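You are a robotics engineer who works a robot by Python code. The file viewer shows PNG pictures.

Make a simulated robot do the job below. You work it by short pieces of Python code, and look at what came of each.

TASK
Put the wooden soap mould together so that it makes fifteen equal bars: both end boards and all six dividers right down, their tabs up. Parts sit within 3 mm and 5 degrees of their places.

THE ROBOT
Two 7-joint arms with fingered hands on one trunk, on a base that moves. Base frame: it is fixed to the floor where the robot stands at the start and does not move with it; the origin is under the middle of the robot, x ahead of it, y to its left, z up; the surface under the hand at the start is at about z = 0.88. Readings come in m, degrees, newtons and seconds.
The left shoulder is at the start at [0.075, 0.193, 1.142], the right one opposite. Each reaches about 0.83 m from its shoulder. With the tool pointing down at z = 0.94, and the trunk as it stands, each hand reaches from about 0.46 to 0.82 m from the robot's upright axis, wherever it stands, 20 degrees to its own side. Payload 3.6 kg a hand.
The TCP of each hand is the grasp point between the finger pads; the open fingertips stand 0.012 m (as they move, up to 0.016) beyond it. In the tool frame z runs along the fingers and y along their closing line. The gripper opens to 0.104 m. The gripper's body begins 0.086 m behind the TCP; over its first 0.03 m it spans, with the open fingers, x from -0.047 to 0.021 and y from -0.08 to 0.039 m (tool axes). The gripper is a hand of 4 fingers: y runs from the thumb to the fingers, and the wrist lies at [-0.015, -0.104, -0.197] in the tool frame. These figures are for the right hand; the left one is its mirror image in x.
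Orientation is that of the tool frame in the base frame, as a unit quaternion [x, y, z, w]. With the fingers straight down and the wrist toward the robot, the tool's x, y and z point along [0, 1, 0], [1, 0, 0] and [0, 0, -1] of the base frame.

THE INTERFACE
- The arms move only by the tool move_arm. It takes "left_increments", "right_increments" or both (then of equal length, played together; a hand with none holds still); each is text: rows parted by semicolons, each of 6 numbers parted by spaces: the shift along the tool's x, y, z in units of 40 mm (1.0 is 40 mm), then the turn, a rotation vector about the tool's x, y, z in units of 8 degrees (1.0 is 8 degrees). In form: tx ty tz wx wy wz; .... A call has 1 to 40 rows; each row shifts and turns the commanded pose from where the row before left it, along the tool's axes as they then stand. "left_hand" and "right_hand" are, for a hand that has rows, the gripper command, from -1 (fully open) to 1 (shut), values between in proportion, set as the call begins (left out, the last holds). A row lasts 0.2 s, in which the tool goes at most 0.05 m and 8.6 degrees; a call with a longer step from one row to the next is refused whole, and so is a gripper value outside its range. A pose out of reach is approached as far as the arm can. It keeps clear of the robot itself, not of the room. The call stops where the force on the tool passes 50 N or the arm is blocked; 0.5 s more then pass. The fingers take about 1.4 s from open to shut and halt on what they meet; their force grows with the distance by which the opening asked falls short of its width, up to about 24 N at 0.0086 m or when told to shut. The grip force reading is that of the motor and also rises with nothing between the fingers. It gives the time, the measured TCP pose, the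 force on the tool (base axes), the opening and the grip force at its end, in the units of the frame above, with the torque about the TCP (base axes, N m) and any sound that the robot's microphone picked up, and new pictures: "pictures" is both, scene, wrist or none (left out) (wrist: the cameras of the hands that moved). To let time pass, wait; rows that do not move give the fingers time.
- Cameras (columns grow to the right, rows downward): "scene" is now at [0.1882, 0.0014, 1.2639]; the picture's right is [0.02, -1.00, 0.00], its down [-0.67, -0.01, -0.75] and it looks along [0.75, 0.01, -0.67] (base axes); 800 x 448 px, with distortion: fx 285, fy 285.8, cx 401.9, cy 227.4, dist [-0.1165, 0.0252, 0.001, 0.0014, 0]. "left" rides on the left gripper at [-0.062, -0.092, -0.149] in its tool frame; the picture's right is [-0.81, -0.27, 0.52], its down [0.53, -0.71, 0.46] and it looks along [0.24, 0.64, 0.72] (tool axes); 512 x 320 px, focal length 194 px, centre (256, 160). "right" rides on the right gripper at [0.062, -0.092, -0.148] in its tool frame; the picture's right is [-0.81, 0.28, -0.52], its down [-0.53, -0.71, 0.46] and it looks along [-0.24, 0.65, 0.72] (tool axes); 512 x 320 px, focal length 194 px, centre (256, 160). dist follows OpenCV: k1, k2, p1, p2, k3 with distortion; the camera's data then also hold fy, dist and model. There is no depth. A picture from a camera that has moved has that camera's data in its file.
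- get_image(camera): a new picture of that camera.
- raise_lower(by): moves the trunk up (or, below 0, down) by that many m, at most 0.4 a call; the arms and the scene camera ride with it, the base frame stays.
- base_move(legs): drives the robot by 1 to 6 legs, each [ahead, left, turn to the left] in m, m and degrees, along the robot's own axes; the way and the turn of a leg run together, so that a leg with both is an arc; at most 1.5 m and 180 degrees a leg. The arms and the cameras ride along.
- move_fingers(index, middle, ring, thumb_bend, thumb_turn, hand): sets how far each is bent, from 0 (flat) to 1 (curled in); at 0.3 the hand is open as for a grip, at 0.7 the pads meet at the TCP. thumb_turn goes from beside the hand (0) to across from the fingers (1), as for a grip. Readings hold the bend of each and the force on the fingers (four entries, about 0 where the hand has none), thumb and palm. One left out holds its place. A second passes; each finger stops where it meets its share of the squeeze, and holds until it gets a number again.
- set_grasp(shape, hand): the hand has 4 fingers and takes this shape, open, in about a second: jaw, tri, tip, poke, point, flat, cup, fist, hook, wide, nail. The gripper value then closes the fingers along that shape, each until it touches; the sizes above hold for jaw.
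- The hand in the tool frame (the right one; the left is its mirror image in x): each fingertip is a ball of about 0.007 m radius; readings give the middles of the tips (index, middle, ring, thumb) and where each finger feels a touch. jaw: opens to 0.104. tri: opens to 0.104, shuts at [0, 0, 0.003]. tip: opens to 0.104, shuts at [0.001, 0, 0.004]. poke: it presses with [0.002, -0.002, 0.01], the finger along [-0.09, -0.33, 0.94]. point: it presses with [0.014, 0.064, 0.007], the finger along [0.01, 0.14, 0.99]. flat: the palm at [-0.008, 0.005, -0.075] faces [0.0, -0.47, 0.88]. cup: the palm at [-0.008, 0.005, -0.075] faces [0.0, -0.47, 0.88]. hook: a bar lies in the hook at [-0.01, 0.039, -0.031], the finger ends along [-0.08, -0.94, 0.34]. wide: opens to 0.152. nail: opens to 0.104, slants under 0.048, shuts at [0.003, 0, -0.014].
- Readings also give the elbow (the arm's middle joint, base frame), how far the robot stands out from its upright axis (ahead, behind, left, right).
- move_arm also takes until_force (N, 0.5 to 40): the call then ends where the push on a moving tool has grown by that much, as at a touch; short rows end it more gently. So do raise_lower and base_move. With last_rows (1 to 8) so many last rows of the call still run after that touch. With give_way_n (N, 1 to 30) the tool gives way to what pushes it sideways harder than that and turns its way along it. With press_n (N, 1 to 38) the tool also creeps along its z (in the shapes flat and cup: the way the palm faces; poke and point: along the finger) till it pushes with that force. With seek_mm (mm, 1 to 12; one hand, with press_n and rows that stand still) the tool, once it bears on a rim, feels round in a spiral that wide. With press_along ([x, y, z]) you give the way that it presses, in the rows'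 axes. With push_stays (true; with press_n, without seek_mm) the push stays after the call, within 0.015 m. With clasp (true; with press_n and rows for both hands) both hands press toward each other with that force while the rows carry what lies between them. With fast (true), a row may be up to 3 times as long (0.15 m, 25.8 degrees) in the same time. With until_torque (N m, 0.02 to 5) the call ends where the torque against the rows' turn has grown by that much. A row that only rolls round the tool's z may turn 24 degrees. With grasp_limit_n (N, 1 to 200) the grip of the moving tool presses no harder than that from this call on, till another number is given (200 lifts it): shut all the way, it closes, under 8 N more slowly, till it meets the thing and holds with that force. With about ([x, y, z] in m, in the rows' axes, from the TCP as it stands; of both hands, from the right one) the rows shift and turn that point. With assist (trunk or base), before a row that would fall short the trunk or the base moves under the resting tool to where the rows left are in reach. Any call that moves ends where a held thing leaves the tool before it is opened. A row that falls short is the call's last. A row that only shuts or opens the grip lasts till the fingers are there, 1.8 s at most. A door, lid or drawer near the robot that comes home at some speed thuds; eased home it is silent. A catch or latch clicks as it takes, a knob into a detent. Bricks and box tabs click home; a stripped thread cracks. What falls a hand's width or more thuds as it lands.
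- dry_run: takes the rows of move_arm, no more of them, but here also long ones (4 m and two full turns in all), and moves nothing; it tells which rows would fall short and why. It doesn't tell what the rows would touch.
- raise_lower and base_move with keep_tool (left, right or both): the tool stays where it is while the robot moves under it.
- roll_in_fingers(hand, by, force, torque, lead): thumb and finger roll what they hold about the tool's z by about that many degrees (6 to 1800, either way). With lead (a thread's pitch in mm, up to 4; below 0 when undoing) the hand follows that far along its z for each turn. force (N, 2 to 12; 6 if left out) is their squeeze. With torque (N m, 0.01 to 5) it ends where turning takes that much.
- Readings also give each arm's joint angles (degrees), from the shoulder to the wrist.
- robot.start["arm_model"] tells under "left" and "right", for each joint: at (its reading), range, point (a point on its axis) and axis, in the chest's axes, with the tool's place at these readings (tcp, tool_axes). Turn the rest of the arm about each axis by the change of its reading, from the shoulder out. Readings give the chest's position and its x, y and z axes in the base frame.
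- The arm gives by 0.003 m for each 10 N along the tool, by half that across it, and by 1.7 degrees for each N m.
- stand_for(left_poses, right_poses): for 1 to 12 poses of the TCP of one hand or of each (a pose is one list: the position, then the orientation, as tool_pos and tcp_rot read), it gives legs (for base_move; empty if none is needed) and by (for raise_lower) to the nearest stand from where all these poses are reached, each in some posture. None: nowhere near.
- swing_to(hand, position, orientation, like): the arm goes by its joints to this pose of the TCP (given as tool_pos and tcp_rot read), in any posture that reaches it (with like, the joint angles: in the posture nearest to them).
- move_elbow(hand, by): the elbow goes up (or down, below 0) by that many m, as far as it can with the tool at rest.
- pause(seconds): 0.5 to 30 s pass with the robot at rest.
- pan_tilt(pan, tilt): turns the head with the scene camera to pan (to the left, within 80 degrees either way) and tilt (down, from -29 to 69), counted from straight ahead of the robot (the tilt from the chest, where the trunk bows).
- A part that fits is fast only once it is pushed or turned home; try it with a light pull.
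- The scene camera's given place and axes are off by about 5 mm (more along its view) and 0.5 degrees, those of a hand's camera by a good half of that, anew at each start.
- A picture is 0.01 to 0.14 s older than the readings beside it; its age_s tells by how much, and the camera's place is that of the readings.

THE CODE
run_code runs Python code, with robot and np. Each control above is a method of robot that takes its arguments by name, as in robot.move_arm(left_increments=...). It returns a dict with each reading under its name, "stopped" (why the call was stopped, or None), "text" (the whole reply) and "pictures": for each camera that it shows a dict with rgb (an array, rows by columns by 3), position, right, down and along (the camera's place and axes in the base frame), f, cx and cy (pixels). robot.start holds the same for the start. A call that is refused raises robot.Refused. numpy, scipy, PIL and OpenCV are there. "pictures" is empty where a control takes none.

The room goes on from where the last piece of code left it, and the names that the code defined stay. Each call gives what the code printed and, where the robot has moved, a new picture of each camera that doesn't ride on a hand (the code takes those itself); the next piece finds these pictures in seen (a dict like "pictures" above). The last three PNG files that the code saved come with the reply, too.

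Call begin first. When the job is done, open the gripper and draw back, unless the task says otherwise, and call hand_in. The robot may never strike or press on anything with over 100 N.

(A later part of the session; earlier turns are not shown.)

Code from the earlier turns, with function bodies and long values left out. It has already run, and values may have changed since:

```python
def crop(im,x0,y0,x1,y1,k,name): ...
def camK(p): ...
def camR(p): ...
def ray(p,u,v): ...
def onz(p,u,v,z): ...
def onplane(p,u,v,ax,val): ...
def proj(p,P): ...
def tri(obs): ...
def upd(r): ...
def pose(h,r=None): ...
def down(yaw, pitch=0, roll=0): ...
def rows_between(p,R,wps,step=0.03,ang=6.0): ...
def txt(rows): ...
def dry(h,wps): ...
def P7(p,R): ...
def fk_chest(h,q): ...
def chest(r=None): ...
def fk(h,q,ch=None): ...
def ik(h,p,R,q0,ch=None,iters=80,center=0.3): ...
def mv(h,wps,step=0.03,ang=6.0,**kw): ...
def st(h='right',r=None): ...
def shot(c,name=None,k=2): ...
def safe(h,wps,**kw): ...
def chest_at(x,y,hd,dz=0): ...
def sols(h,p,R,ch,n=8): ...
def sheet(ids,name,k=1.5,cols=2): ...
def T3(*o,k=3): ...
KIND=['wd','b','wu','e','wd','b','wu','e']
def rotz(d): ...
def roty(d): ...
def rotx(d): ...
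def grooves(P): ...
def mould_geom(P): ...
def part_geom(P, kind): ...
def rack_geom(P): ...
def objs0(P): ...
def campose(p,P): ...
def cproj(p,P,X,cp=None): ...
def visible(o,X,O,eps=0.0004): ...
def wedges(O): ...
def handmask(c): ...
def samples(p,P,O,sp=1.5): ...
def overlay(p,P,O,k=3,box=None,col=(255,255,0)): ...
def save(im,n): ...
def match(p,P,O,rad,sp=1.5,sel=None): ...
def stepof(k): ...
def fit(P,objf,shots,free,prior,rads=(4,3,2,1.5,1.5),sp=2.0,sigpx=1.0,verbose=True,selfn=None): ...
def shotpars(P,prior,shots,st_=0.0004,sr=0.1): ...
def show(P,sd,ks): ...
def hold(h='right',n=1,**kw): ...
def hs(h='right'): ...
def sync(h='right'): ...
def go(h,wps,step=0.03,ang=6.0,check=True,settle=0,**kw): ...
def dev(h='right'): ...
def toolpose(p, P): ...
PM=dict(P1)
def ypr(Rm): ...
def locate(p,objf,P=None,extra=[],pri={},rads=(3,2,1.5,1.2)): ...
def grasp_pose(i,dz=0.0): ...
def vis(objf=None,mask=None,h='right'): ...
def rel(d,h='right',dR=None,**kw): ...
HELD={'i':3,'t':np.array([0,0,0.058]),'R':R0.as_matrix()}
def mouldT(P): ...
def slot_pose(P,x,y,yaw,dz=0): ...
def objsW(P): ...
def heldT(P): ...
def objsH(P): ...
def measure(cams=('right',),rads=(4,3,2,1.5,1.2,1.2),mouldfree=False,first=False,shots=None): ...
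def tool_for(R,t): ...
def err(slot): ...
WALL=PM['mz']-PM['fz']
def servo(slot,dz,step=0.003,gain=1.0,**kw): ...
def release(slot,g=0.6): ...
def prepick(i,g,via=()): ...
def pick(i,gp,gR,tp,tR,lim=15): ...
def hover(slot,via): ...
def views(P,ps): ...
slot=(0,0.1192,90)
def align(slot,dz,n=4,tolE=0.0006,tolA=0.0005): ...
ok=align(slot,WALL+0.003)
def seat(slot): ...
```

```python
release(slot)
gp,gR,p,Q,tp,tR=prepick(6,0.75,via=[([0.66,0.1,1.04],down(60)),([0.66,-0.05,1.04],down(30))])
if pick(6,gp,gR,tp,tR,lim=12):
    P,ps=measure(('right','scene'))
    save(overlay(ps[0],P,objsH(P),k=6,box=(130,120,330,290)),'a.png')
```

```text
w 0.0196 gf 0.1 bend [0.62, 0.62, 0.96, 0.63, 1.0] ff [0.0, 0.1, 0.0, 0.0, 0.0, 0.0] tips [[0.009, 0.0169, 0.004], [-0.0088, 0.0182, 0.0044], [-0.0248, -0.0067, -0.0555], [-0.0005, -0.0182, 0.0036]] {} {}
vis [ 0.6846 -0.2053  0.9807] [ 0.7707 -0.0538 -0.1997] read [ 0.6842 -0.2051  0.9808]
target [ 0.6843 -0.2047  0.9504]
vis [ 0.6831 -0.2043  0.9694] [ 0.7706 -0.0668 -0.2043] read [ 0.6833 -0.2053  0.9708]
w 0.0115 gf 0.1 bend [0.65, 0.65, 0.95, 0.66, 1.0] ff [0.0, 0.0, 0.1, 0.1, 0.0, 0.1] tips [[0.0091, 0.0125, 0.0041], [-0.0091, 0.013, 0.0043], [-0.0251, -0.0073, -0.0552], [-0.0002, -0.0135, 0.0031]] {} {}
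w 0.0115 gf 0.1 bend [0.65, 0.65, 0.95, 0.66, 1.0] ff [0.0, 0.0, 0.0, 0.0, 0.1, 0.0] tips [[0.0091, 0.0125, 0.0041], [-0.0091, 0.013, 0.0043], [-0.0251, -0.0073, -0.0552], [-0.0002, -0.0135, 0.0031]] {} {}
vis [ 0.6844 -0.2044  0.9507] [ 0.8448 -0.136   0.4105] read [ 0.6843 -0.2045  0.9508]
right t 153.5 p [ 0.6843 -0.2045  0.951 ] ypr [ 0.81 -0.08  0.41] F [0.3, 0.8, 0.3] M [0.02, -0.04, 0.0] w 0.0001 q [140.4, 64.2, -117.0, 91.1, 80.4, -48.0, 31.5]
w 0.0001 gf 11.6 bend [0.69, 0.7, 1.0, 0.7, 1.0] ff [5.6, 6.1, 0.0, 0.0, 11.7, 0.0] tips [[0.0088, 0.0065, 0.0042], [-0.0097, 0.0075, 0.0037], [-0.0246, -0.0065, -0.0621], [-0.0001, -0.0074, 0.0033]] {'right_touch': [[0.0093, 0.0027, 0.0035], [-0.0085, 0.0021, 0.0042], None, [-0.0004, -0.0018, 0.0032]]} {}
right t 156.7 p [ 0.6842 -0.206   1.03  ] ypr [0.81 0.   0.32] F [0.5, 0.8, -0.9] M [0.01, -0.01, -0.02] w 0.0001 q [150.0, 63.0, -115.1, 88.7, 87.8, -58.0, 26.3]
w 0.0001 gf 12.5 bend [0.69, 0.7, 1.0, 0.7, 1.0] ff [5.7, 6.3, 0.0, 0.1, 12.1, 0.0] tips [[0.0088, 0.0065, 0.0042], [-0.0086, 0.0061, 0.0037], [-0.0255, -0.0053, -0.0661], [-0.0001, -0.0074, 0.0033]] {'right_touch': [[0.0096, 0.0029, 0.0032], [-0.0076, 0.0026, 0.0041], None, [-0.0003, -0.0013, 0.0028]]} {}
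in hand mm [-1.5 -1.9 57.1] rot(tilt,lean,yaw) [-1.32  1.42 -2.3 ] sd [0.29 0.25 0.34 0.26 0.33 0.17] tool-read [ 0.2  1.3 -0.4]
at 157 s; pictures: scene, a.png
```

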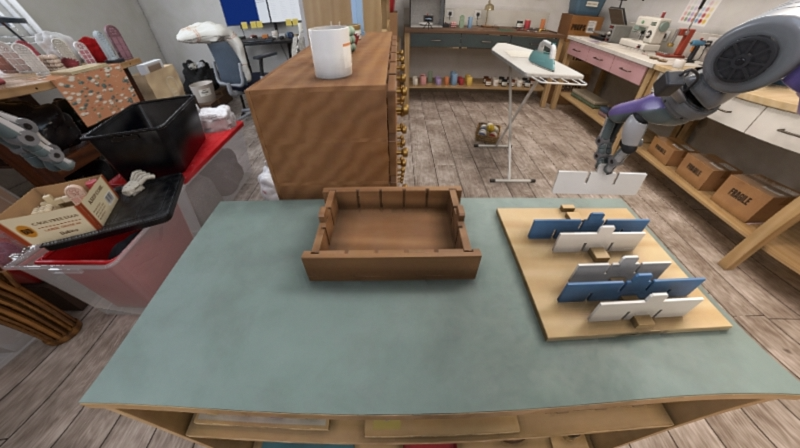

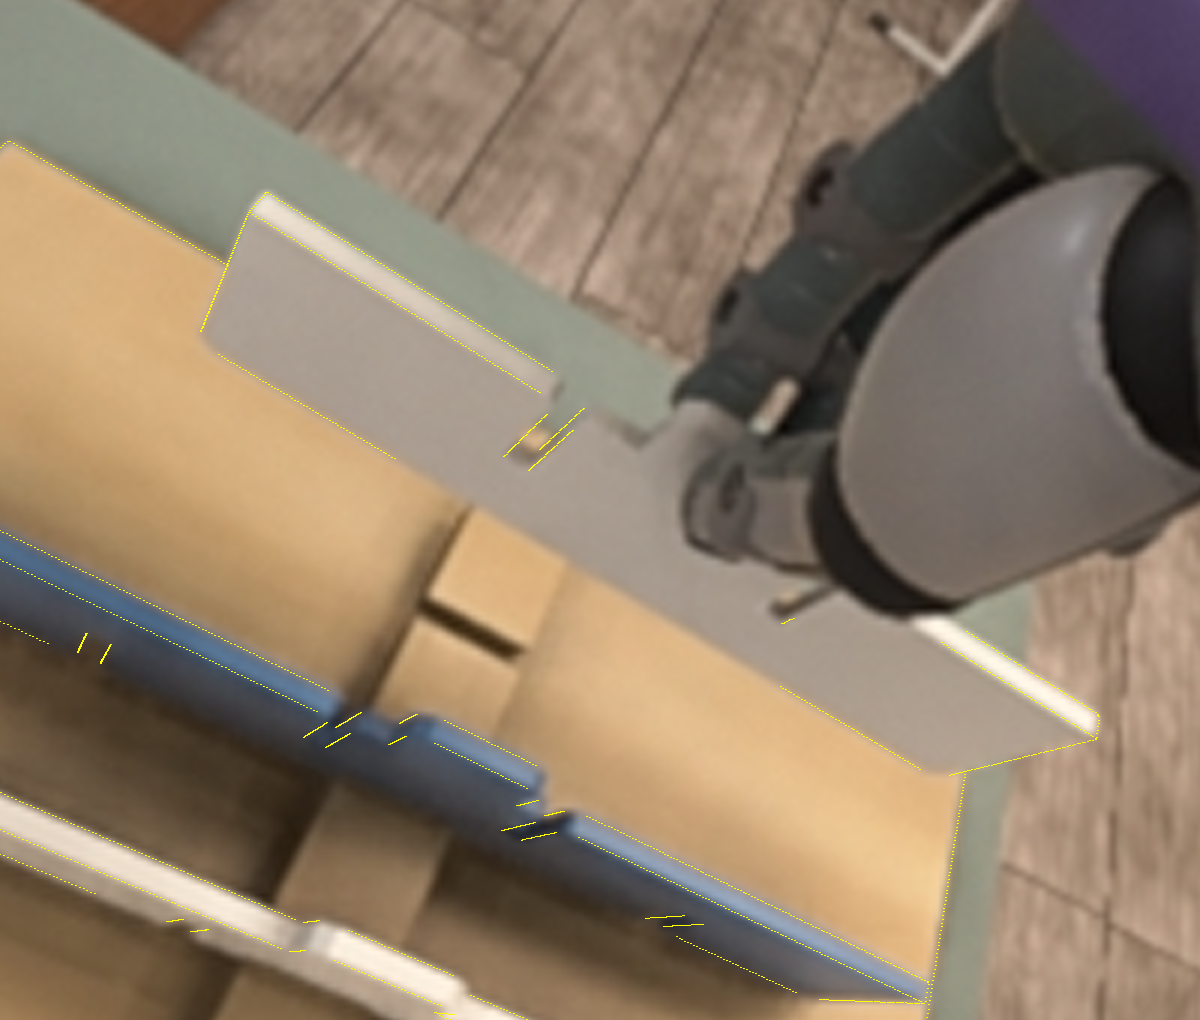

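```python
slot=(0,1.5*PM['gp'],90)
hover(slot,[([0.66,-0.05,1.04],down(35))])
ok=align(slot,WALL+0.003); print(ok); views(HELD['P'],HELD['ps'])
```

```text
[0.6498 0.2359 1.0095]
right t 163.0 p [0.6497 0.2366 1.0122] ypr [93.3   1.54  1.56] F [0.5, -0.3, -1.5] M [-0.04, -0.03, 0.0] w 0.0001 q [128.5, 10.1, -91.9, 58.8, 126.6, -67.8, -49.0]
w 0.0001 gf 12.0 bend [0.7, 0.69, 1.0, 0.7, 1.0] ff [5.5, 6.4, 0.0, 0.0, 11.8, 0.1] tips [[0.0094, 0.0066, 0.0035], [-0.0085, 0.0056, 0.0051], [-0.0255, -0.0053, -0.0661], [-0.0001, -0.0074, 0.0033]] {'right_touch': [[0.0092, 0.0023, 0.0041], [-0.0078, 0.0021, 0.0055], None, [0.0003, -0.0018, 0.0026]]} {}
in hand mm [ 1.  -3.  57.3] rot(tilt,lean,yaw) [1.5  2.96 0.53] sd [0.28 0.39 0.41 0.27 0.25 0.14] tool-read [-1.4 -0.8 -1.7]
mx=651.94(0.30)  my=166.59(0.22)  mth=1.12(0.08)
ERR across,along,height [-1.37  5.03 58.06] tilt,lean,yaw [3.21 1.4  2.78] ends [-5.3  4.8 62.8] [ 2.6  5.3 53.3]
in hand mm [ 1.7 -3.3 57.2] rot(tilt,lean,yaw) [ 1.89  3.49 -0.14] sd [0.29 0.39 0.39 0.28 0.26 0.15] tool-read [ 0.3 -0.2  0.5]
mx=651.90(0.30)  my=166.69(0.22)  mth=1.15(0.08)
ERR across,along,height [-0.54  2.3  51.12] tilt,lean,yaw [1.09 0.84 0.44] ends [-1.2  2.3 52.7] [ 0.1  2.3 49.5]
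ERR across,along,height [-0.54  2.3  51.12] tilt,lean,yaw [1.09 0.84 0.44] ends [-1.2  2.3 52.7] [ 0.1  2.3 49.5]
in hand mm [ 1.8 -3.2 57.5] rot(tilt,lean,yaw) [ 1.69  3.5  -0.81] sd [0.3  0.39 0.38 0.27 0.26 0.15] tool-read [-0.2 -0.3  1.4]
mx=652.00(0.30)  my=166.59(0.22)  mth=1.12(0.08)
ERR across,along,height [ 0.4   0.78 48.88] tilt,lean,yaw [ 0.05 -0.15 -0.49] ends [ 1.1  0.8 49. ] [-0.3  0.8 48.8]
in hand mm [ 1.8 -3.3 57.3] rot(tilt,lean,yaw) [ 1.77  3.46 -0.78] sd [0.29 0.39 0.38 0.27 0.26 0.15] tool-read [-0.9 -0.3  1.7]
mx=652.12(0.30)  my=166.62(0.22)  mth=1.23(0.08)
ERR across,along,height [-0.21  0.05 48.21] tilt,lean,yaw [ 0.21 -0.14 -0.52] ends [ 0.5  0.  48.5] [-1.   0.  47.9]
in hand mm [ 1.9 -3.3 57.2] rot(tilt,lean,yaw) [ 1.83  3.41 -0.76] sd [0.29 0.39 0.38 0.27 0.26 0.14] tool-read [-0.5 -0.3  0.6]
mx=652.02(0.30)  my=166.56(0.22)  mth=1.21(0.08)
ERR across,along,height [-0.51 -0.25 47.33] tilt,lean,yaw [0.28 0.12 0.03] ends [-0.5 -0.3 47.7] [-0.5 -0.2 46.9]
True
at 166 s; pictures: scene, a.png, b.png
```

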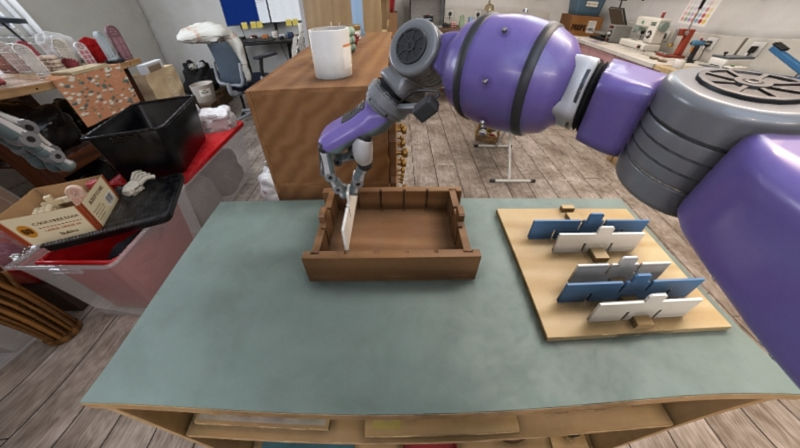

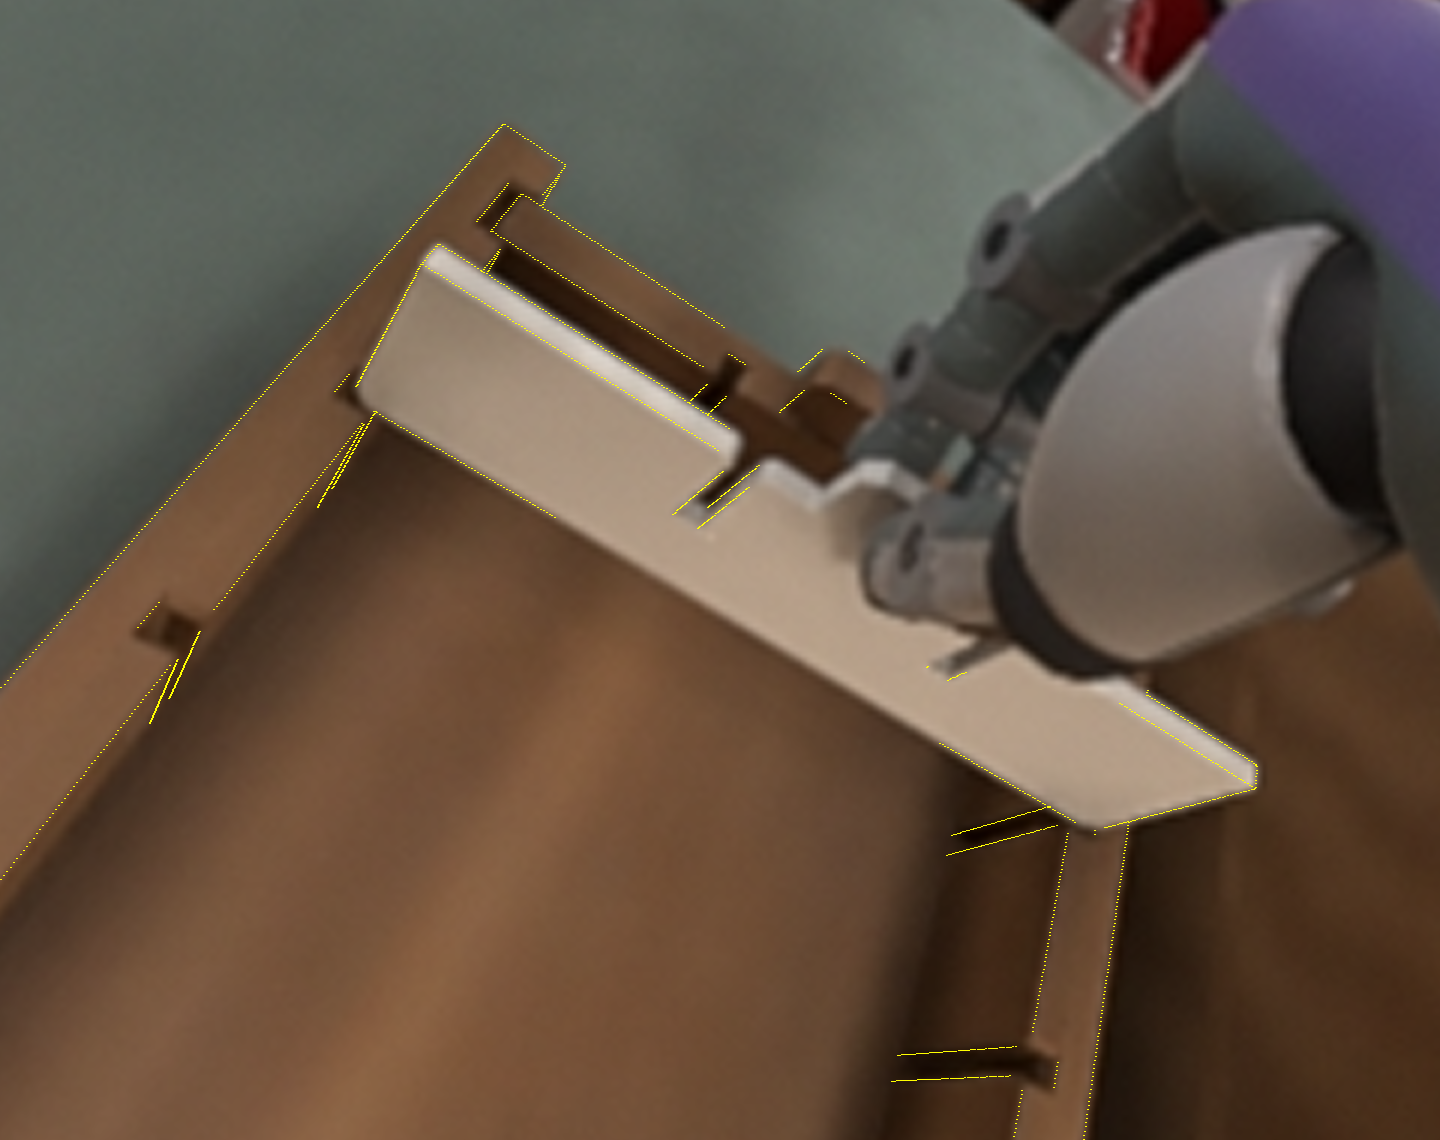

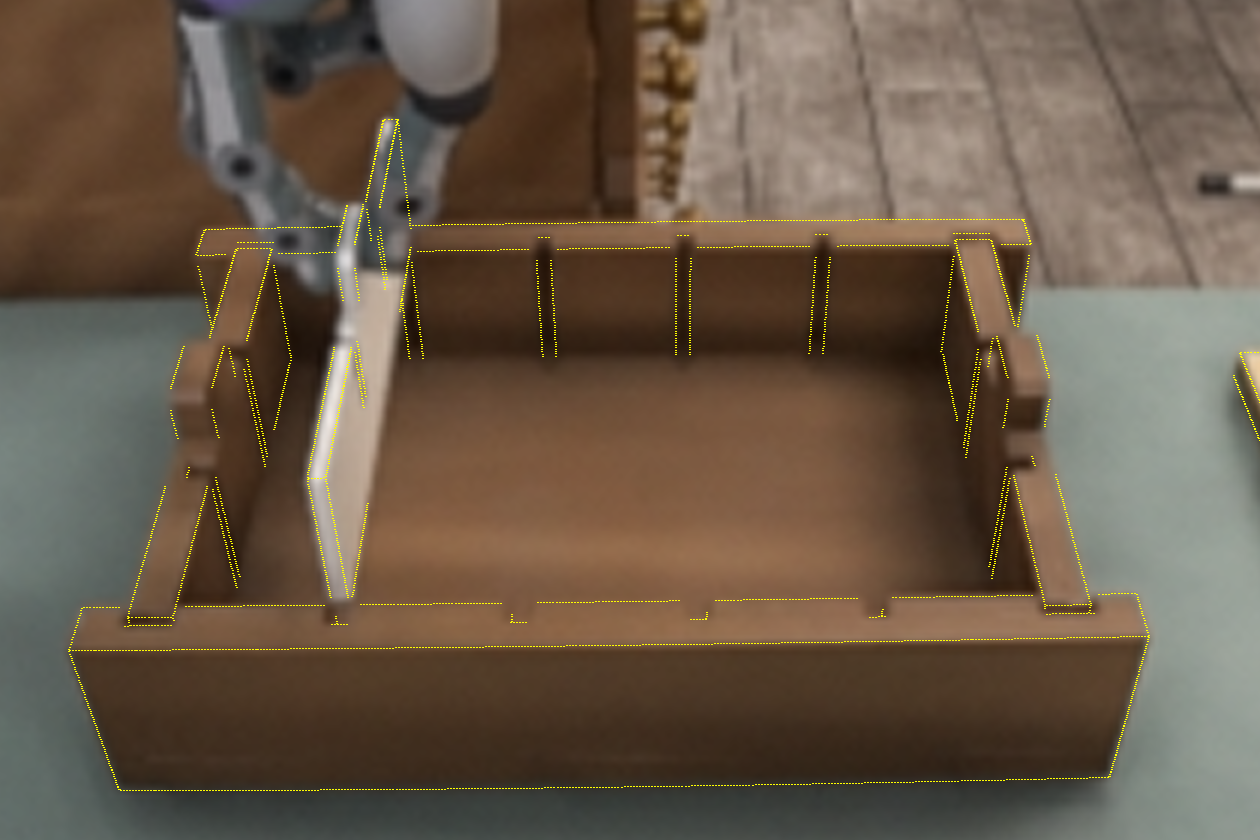

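```python
def enter(slot,depth=0.014):
    r=rel([0,0,-depth],step=0.0015,until_force=4); st()
    P,ps=measure(('right','scene'),rads=(2,1.5,1.2,1.2),mouldfree=True); e,a=err(slot); views(P,ps)
    return not r['stopped'] and e[2]<WALL-0.006
if enter(slot):
    servo(slot,0.015,gain=0.6,until_force=5); st()
    P,ps=measure(('right','scene'),rads=(2,1.5,1.2,1.2),mouldfree=True); err(slot); views(P,ps)
```

```text
right t 168.2 p [0.6506 0.2356 0.9853] ypr [92.22 -1.55  3.01] F [-0.7, 1.1, -0.3] M [0.02, 0.0, 0.01] w 0.0001 q [125.6, 13.2, -92.3, 64.9, 122.5, -60.9, -48.1]
in hand mm [ 2.1 -3.2 57.2] rot(tilt,lean,yaw) [ 2.06  3.3  -1.06] sd [0.29 0.39 0.38 0.29 0.27 0.15] tool-read [0.4 0.1 0.6]
mx=651.76(0.30)  my=166.71(0.22)  mth=1.18(0.08)
ERR across,along,height [-0.36 -0.18 33.47] tilt,lean,yaw [0.43 0.29 0.04] ends [-0.4 -0.2 34.1] [-0.3 -0.2 32.8]
right t 169.9 p [0.6515 0.2361 0.968 ] ypr [92.46 -1.88  3.02] F [-3.0, -0.3, -0.3] M [0.0, 0.01, 0.04] w 0.0001 q [123.8, 13.4, -92.6, 65.6, 121.2, -59.4, -48.6]
in hand mm [ 1.9 -3.4 57.4] rot(tilt,lean,yaw) [ 2.05  3.59 -1.41] sd [0.3  0.4  0.4  0.33 0.28 0.18] tool-read [-0.7 -0.1  1. ]
mx=652.04(0.30)  my=166.69(0.22)  mth=1.13(0.08)
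ERR across,along,height [-0.07 -0.29 16.36] tilt,lean,yaw [ 0.04  0.5  -0.18] ends [ 0.2 -0.3 16.4] [-0.3 -0.3 16.3]
at 170 s; pictures: scene, a.png, b.png
```

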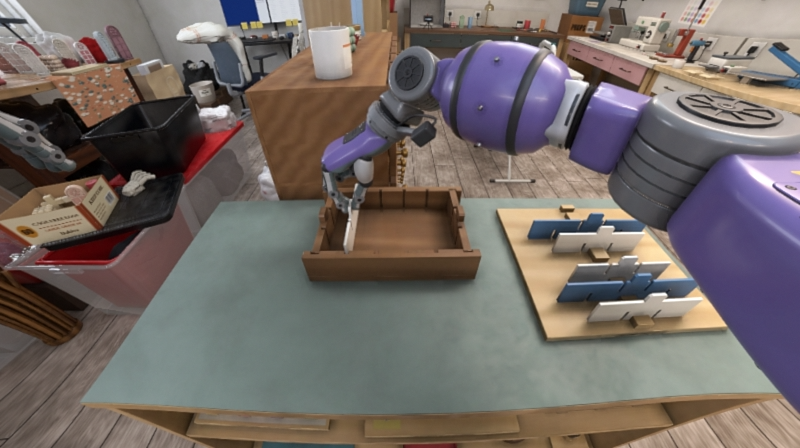

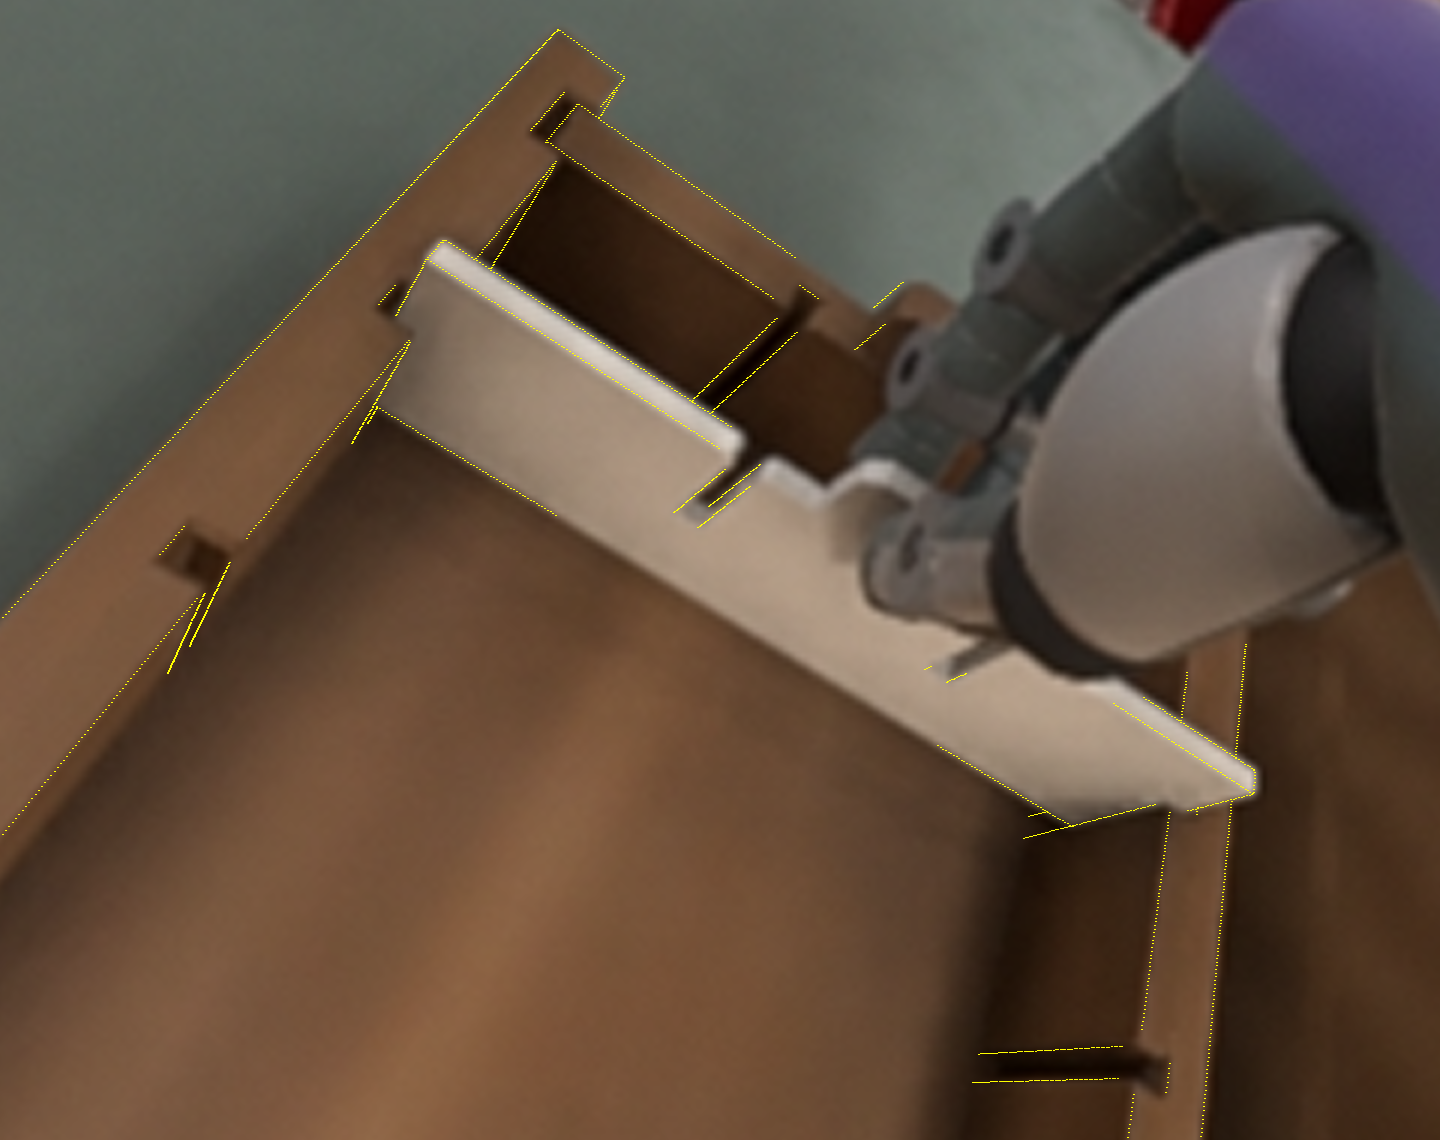

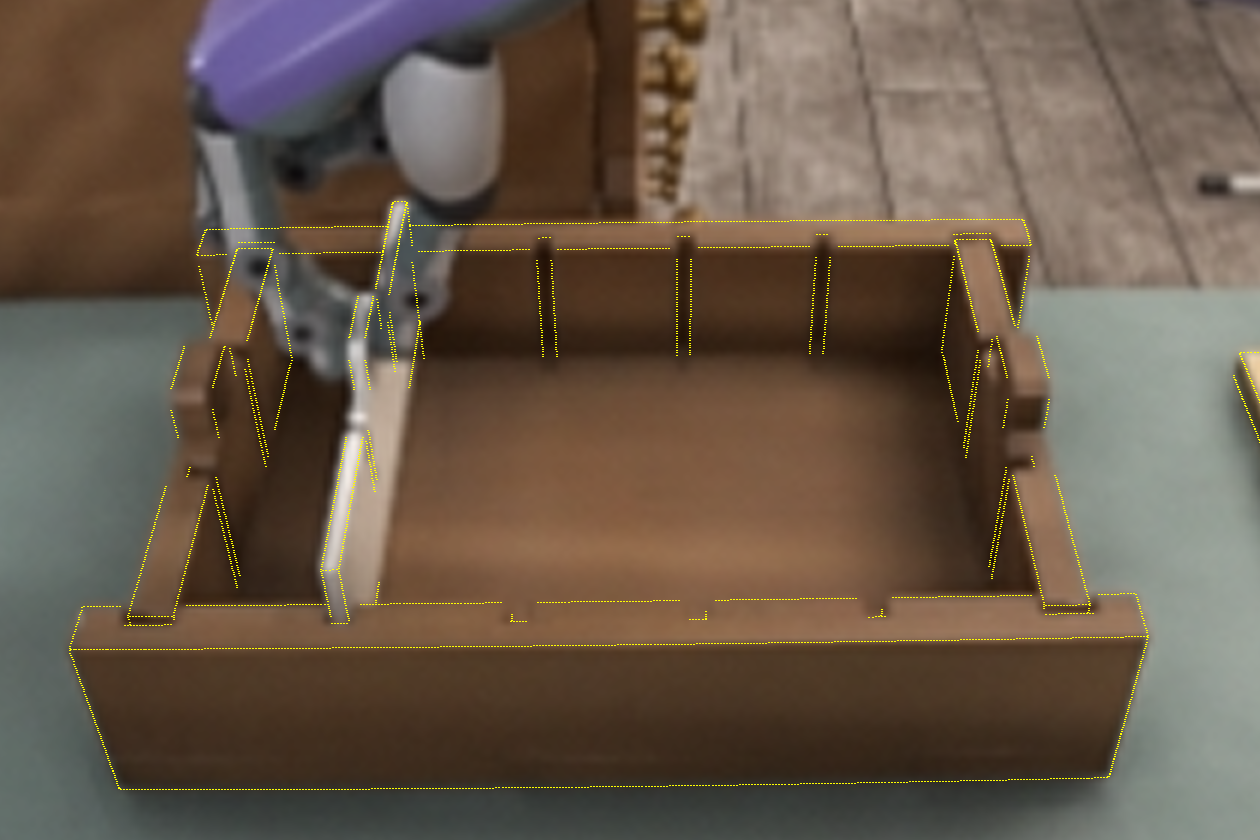

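```python
def force(n=4):
    r=hold(n=n); print('F',r['right_force'],'M',r['right_moment']); return np.array(r['right_force'])
F=force()
if F[0]<-1.5: rel([-0.0005,0,0]); F=force()
e,a=seat(slot)
```

```text
F [-3.0, -0.2, -0.4] M [-0.02, 0.08, 0.0]
F [-1.0, -0.1, -0.1] M [-0.03, 0.04, -0.02]
ERR across,along,height [-0.07 -0.29 16.36] tilt,lean,yaw [ 0.04  0.5  -0.18] ends [ 0.2 -0.3 16.4] [-0.3 -0.3 16.3]
right t 173.6 p [0.6505 0.2365 0.9557] ypr [92.47 -1.99  3.6 ] F [-0.7, -0.1, 0.5] M [-0.04, -0.01, -0.01] w 0.0001 q [122.9, 13.7, -94.0, 66.2, 121.9, -57.3, -49.6]
STOPPED stopped in row 6 (right hand): the force on the tool changed by as much as was asked; the commanded pose now lies on the row's line, as far along as the tool got
right t 175.3 p [0.6519 0.2358 0.9556] ypr [92.47 -1.99  3.6 ] F [-0.6, 0.4, -0.6] M [0.0, 0.02, 0.0] w 0.0001 q [122.6, 13.8, -93.9, 66.2, 121.6, -57.2, -49.6]
w 0.0001 gf 12.3 bend [0.7, 0.7, 1.0, 0.7, 1.0] ff [5.7, 6.3, 0.0, 0.1, 12.0, 0.0] tips [[0.009, 0.007, 0.0036], [-0.01, 0.0067, 0.0042], [-0.0255, -0.0053, -0.0661], [-0.0004, -0.0072, 0.0029]] {'right_touch': [[0.009, 0.0009, 0.0042], [-0.011, 0.0016, 0.0045], None, [0.0003, -0.0023, 0.0026]]} {}
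in hand mm [ 1.6 -3.3 57.5] rot(tilt,lean,yaw) [ 2.02  3.26 -1.15] sd [0.35 0.45 0.48 0.41 0.29 0.24] tool-read [-1.2  0.3 -2.3]
mx=652.03(0.31)  my=166.65(0.22)  mth=1.13(0.08)
ERR across,along,height [ 0.61 -0.39  0.55] tilt,lean,yaw [ 0.1  -0.34  0.01] ends [ 0.6 -0.4  0.7] [ 0.6 -0.4  0.4]
at 175 s; pictures: scene, a.png, b.png
```

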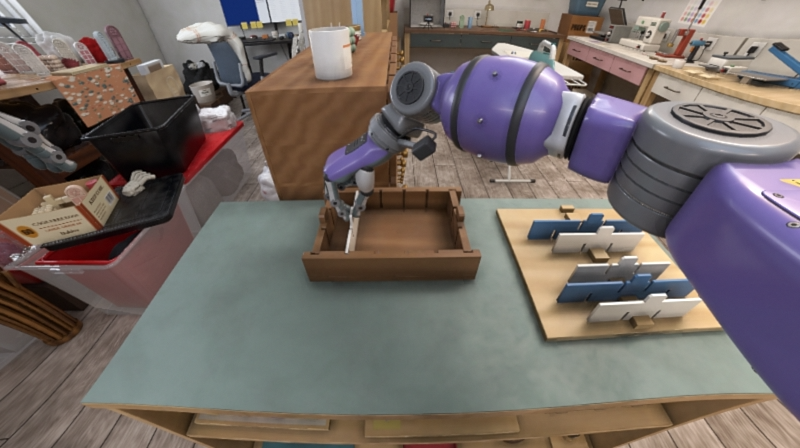

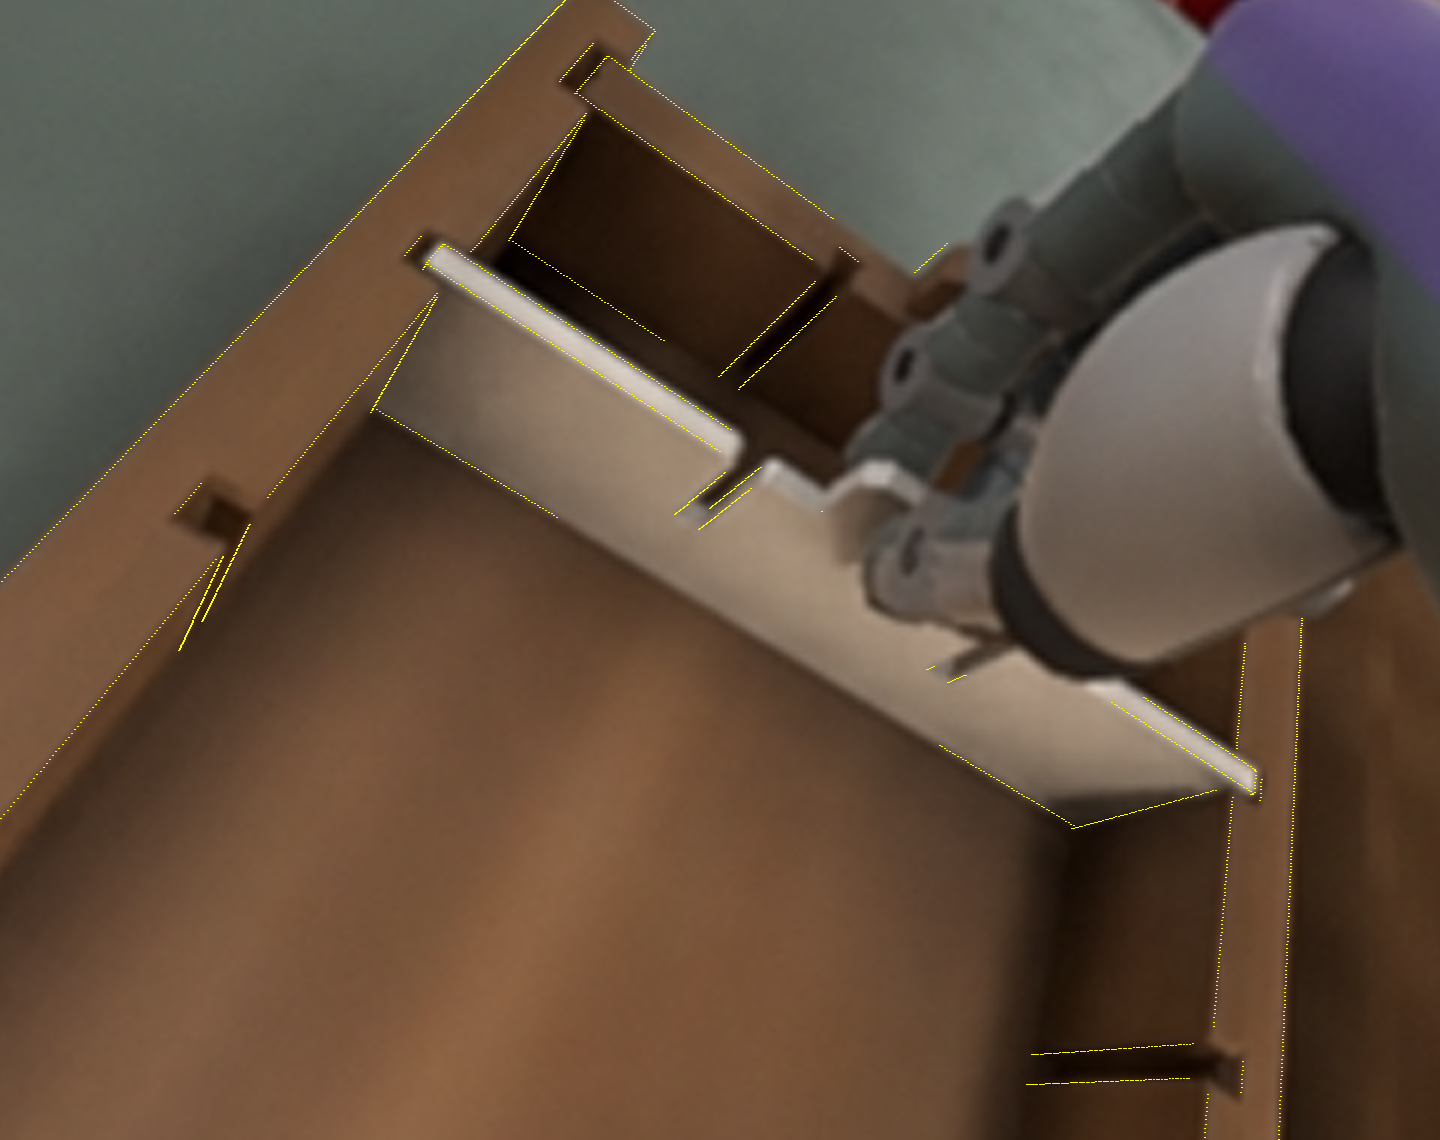

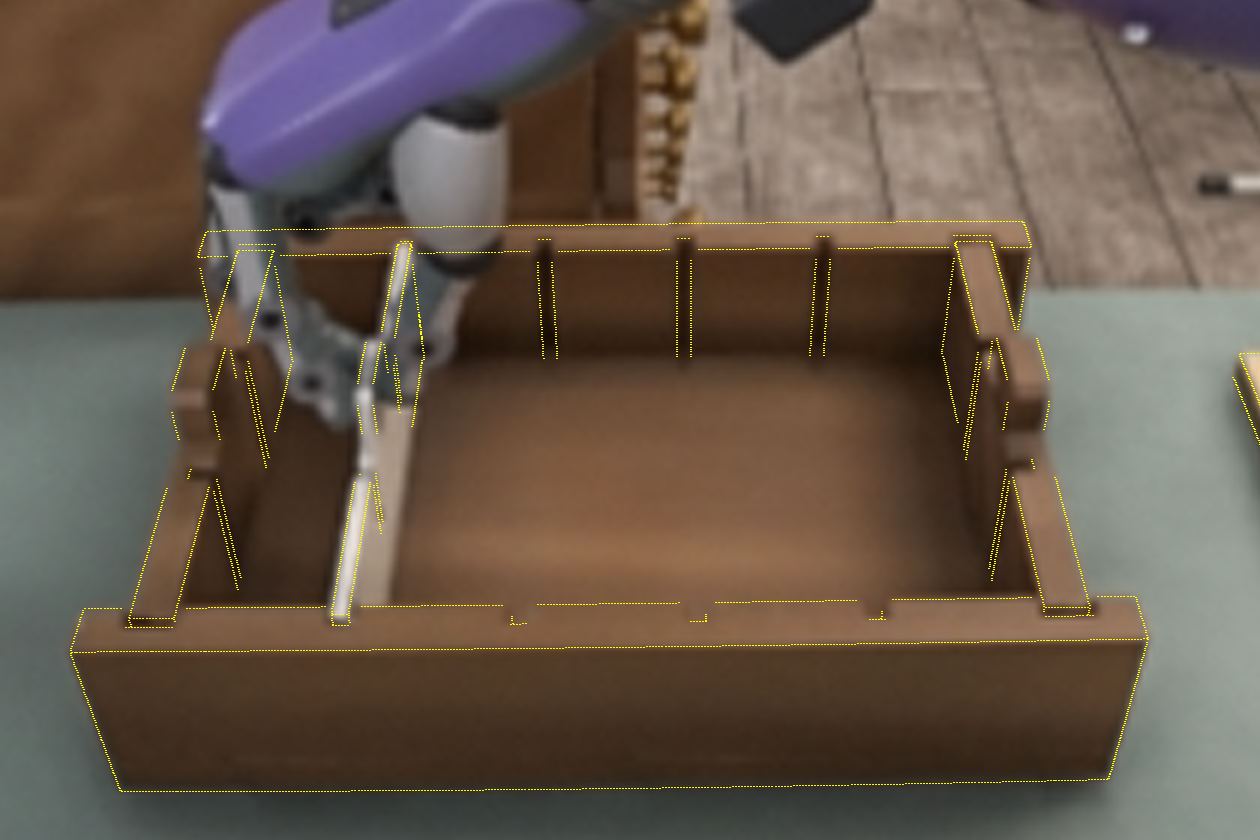

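```python
release(slot,0.74)
gp,gR,p,Q,tp,tR=prepick(2,0.75,via=[([0.64,0.1,1.04],down(60)),([0.6,-0.08,1.04],down(30))])
if pick(2,gp,gR,tp,tR,lim=12):
    P,ps=measure(('right','scene'))
    save(overlay(ps[0],P,objsH(P),k=6,box=(130,120,330,290)),'a.png')
```

```text
w 0.013 gf 0.0 bend [0.65, 0.65, 0.96, 0.66, 1.0] ff [0.0, 0.0, 0.0, 0.0, 0.1, 0.1] tips [[0.0093, 0.0136, 0.0037], [-0.009, 0.0143, 0.0036], [-0.0252, -0.0068, -0.0569], [-0.0008, -0.0154, 0.0031]] {} {}
vis [ 0.541  -0.206   0.9799] [ 0.5658 -0.3262 -0.4298] read [ 0.5411 -0.2054  0.9787]
target [ 0.5439 -0.2068  0.9504]
vis [ 0.5434 -0.2071  0.9699] [0.5898 0.1467 0.1391] read [ 0.5438 -0.2068  0.9684]
w 0.0131 gf 0.0 bend [0.65, 0.65, 0.95, 0.66, 1.0] ff [0.0, 0.1, 0.0, 0.0, 0.1, 0.0] tips [[0.0079, 0.0138, 0.004], [-0.009, 0.0143, 0.0036], [-0.0256, -0.0065, -0.0559], [0.0009, -0.0146, 0.0026]] {} {}
w 0.0131 gf 0.1 bend [0.65, 0.65, 0.95, 0.66, 1.0] ff [0.0, 0.0, 0.0, 0.1, 0.1, 0.0] tips [[0.0079, 0.0138, 0.004], [-0.009, 0.0143, 0.0036], [-0.0256, -0.0065, -0.0559], [0.0009, -0.0146, 0.0026]] {} {}
vis [ 0.5435 -0.207   0.9509] [1.1237 0.1056 0.1871] read [ 0.544  -0.2082  0.9497]
right t 190.0 p [ 0.544  -0.2082  0.9498] ypr [1.3  0.25 0.24] F [0.9, -0.2, 0.7] M [0.01, -0.01, 0.03] w 0.0001 q [138.7, 90.2, -107.2, 122.9, 69.7, -60.3, 36.9]
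w 0.0001 gf 11.9 bend [0.69, 0.7, 1.0, 0.7, 1.0] ff [6.9, 5.2, 0.0, 0.0, 11.9, 0.0] tips [[0.0089, 0.0071, 0.0041], [-0.0098, 0.0084, 0.004], [-0.0245, -0.0057, -0.0632], [0.0004, -0.0061, 0.0031]] {'right_touch': [[0.0091, 0.003, 0.0039], [-0.0086, 0.0028, 0.003], None, [-0.0001, -0.0008, 0.003]]} {}
right t 193.3 p [ 0.5439 -0.2063  1.0306] ypr [1.3  0.25 0.24] F [0.7, 0.2, 0.3] M [-0.02, 0.02, 0.01] w 0.0001 q [144.0, 88.0, -97.1, 120.3, 80.0, -72.6, 32.9]
w 0.0001 gf 11.8 bend [0.69, 0.69, 1.0, 0.7, 1.0] ff [6.6, 5.4, 0.1, 0.0, 11.9, 0.1] tips [[0.0089, 0.0071, 0.0041], [-0.0098, 0.0084, 0.004], [-0.0254, -0.0047, -0.0655], [0.0004, -0.0061, 0.0031]] {'right_touch': [[0.0103, 0.0032, 0.0043], [-0.0092, 0.0033, 0.0029], None, [-0.0001, 0.0, 0.0029]]} {}
in hand mm [-0.5 -0.  57.3] rot(tilt,lean,yaw) [-0.54  1.    1.48] sd [0.26 0.24 0.34 0.25 0.33 0.16] tool-read [-0.5 -0.8 -0.1]
at 193 s; pictures: scene, a.png
```

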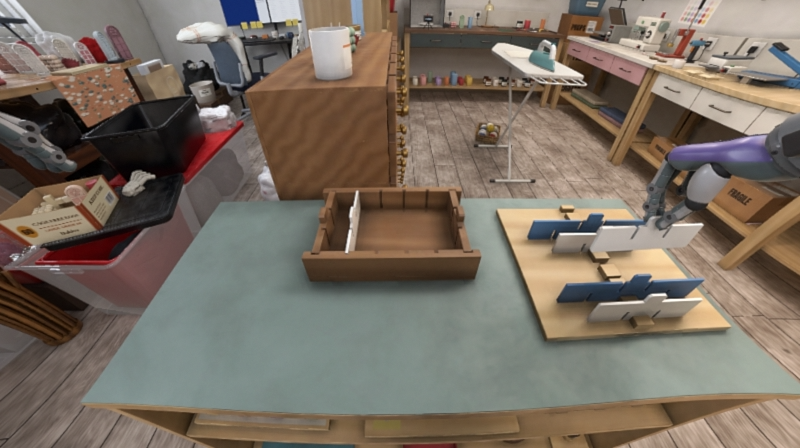

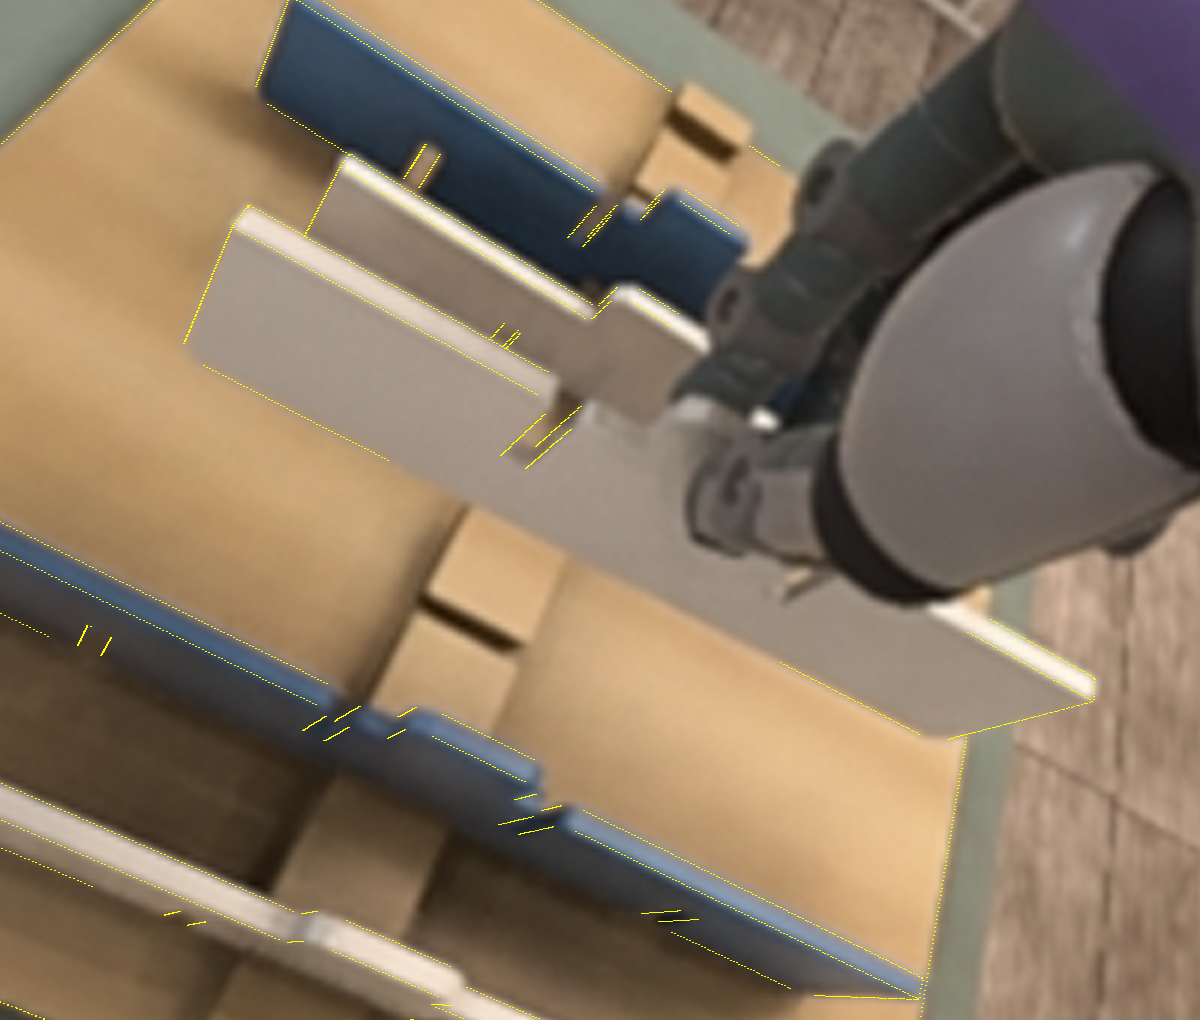

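```python
slot=(0,-1.5*PM['gp'],90)
hover(slot,[([0.62,-0.06,1.04],down(40))])
ok=align(slot,WALL+0.003); print(ok); views(HELD['P'],HELD['ps'])
```

```text
[0.6529 0.0963 1.0096]
right t 199.0 p [0.6518 0.0965 1.0093] ypr [89.99  1.03  0.92] F [-0.1, 0.7, -0.2] M [-0.01, 0.01, 0.01] w 0.0001 q [127.6, 30.8, -90.0, 72.0, 124.6, -71.3, -51.9]
w 0.0001 gf 11.8 bend [0.69, 0.7, 1.0, 0.7, 1.0] ff [6.8, 5.2, 0.1, 0.0, 11.8, 0.0] tips [[0.0089, 0.007, 0.004], [-0.0098, 0.0084, 0.004], [-0.0256, -0.0035, -0.0656], [0.0004, -0.0061, 0.0031]] {'right_touch': [[0.009, 0.0026, 0.0035], [-0.0088, 0.0028, 0.0033], None, [0.0002, -0.0009, 0.0027]]} {}
in hand mm [-0.1 -1.  57.1] rot(tilt,lean,yaw) [-0.24  1.96  2.07] sd [0.23 0.33 0.31 0.23 0.25 0.11] tool-read [-0.3 -0.1 -0.3]
mx=651.87(0.31)  my=166.83(0.21)  mth=1.12(0.08)
ERR across,along,height [-1.08  2.46 56.75] tilt,lean,yaw [0.59 0.81 0.86] ends [-2.3  2.4 57.6] [ 0.2  2.5 55.9]
in hand mm [-0.3 -0.7 57.6] rot(tilt,lean,yaw) [-0.5   1.58  0.03] sd [0.24 0.33 0.32 0.25 0.26 0.12] tool-read [1.3 0.2 0.7]
mx=651.98(0.31)  my=166.72(0.21)  mth=1.16(0.08)
ERR across,along,height [ 0.04  0.54 48.81] tilt,lean,yaw [-0.11 -0.15 -1.63] ends [ 2.4  0.5 48.6] [-2.3  0.6 49. ]
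ERR across,along,height [ 0.04  0.54 48.81] tilt,lean,yaw [-0.11 -0.15 -1.63] ends [ 2.4  0.5 48.6] [-2.3  0.6 49. ]
in hand mm [-0.3 -0.7 57.5] rot(tilt,lean,yaw) [-0.46  1.56  0.05] sd [0.23 0.33 0.31 0.24 0.25 0.11] tool-read [ 0.2 -2.6  0. ]
mx=651.91(0.31)  my=166.72(0.21)  mth=1.14(0.08)
ERR across,along,height [-0.65 -0.6  47.7 ] tilt,lean,yaw [-0.11 -0.19 -0.41] ends [-0.1 -0.6 47.5] [-1.2 -0.6 47.9]
in hand mm [-0.3 -0.8 57.4] rot(tilt,lean,yaw) [-0.5   1.54  0.02] sd [0.23 0.33 0.31 0.24 0.25 0.11] tool-read [-0.4 -1.2 -0.8]
mx=651.78(0.31)  my=166.88(0.21)  mth=1.17(0.08)
ERR across,along,height [ 0.45 -0.18 47.69] tilt,lean,yaw [-0.12 -0.11 -0.15] ends [ 0.7 -0.2 47.5] [ 0.2 -0.2 47.9]
in hand mm [-0.3 -0.7 57.5] rot(tilt,lean,yaw) [-0.43  1.56  0.05] sd [0.23 0.33 0.31 0.24 0.25 0.11] tool-read [ 0.2 -1.7 -0.6]
mx=651.80(0.31)  my=166.82(0.21)  mth=1.12(0.07)
ERR across,along,height [ 0.69 -0.04 47.94] tilt,lean,yaw [-0.01 -0.08  0.12] ends [ 0.5 -0.  47.9] [ 0.9 -0.  47.9]
in hand mm [-0.3 -0.8 57.4] rot(tilt,lean,yaw) [-0.42  1.57  0.06] sd [0.24 0.33 0.31 0.24 0.25 0.11] tool-read [ 0.3 -1.6 -0.1]
mx=651.83(0.31)  my=166.81(0.21)  mth=1.13(0.08)
ERR across,along,height [ 0.78 -0.19 48.59] tilt,lean,yaw [-0.07 -0.12  0.13] ends [ 0.6 -0.2 48.5] [ 1.  -0.2 48.7]
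False
at 202 s; pictures: scene, a.png, b.png
```

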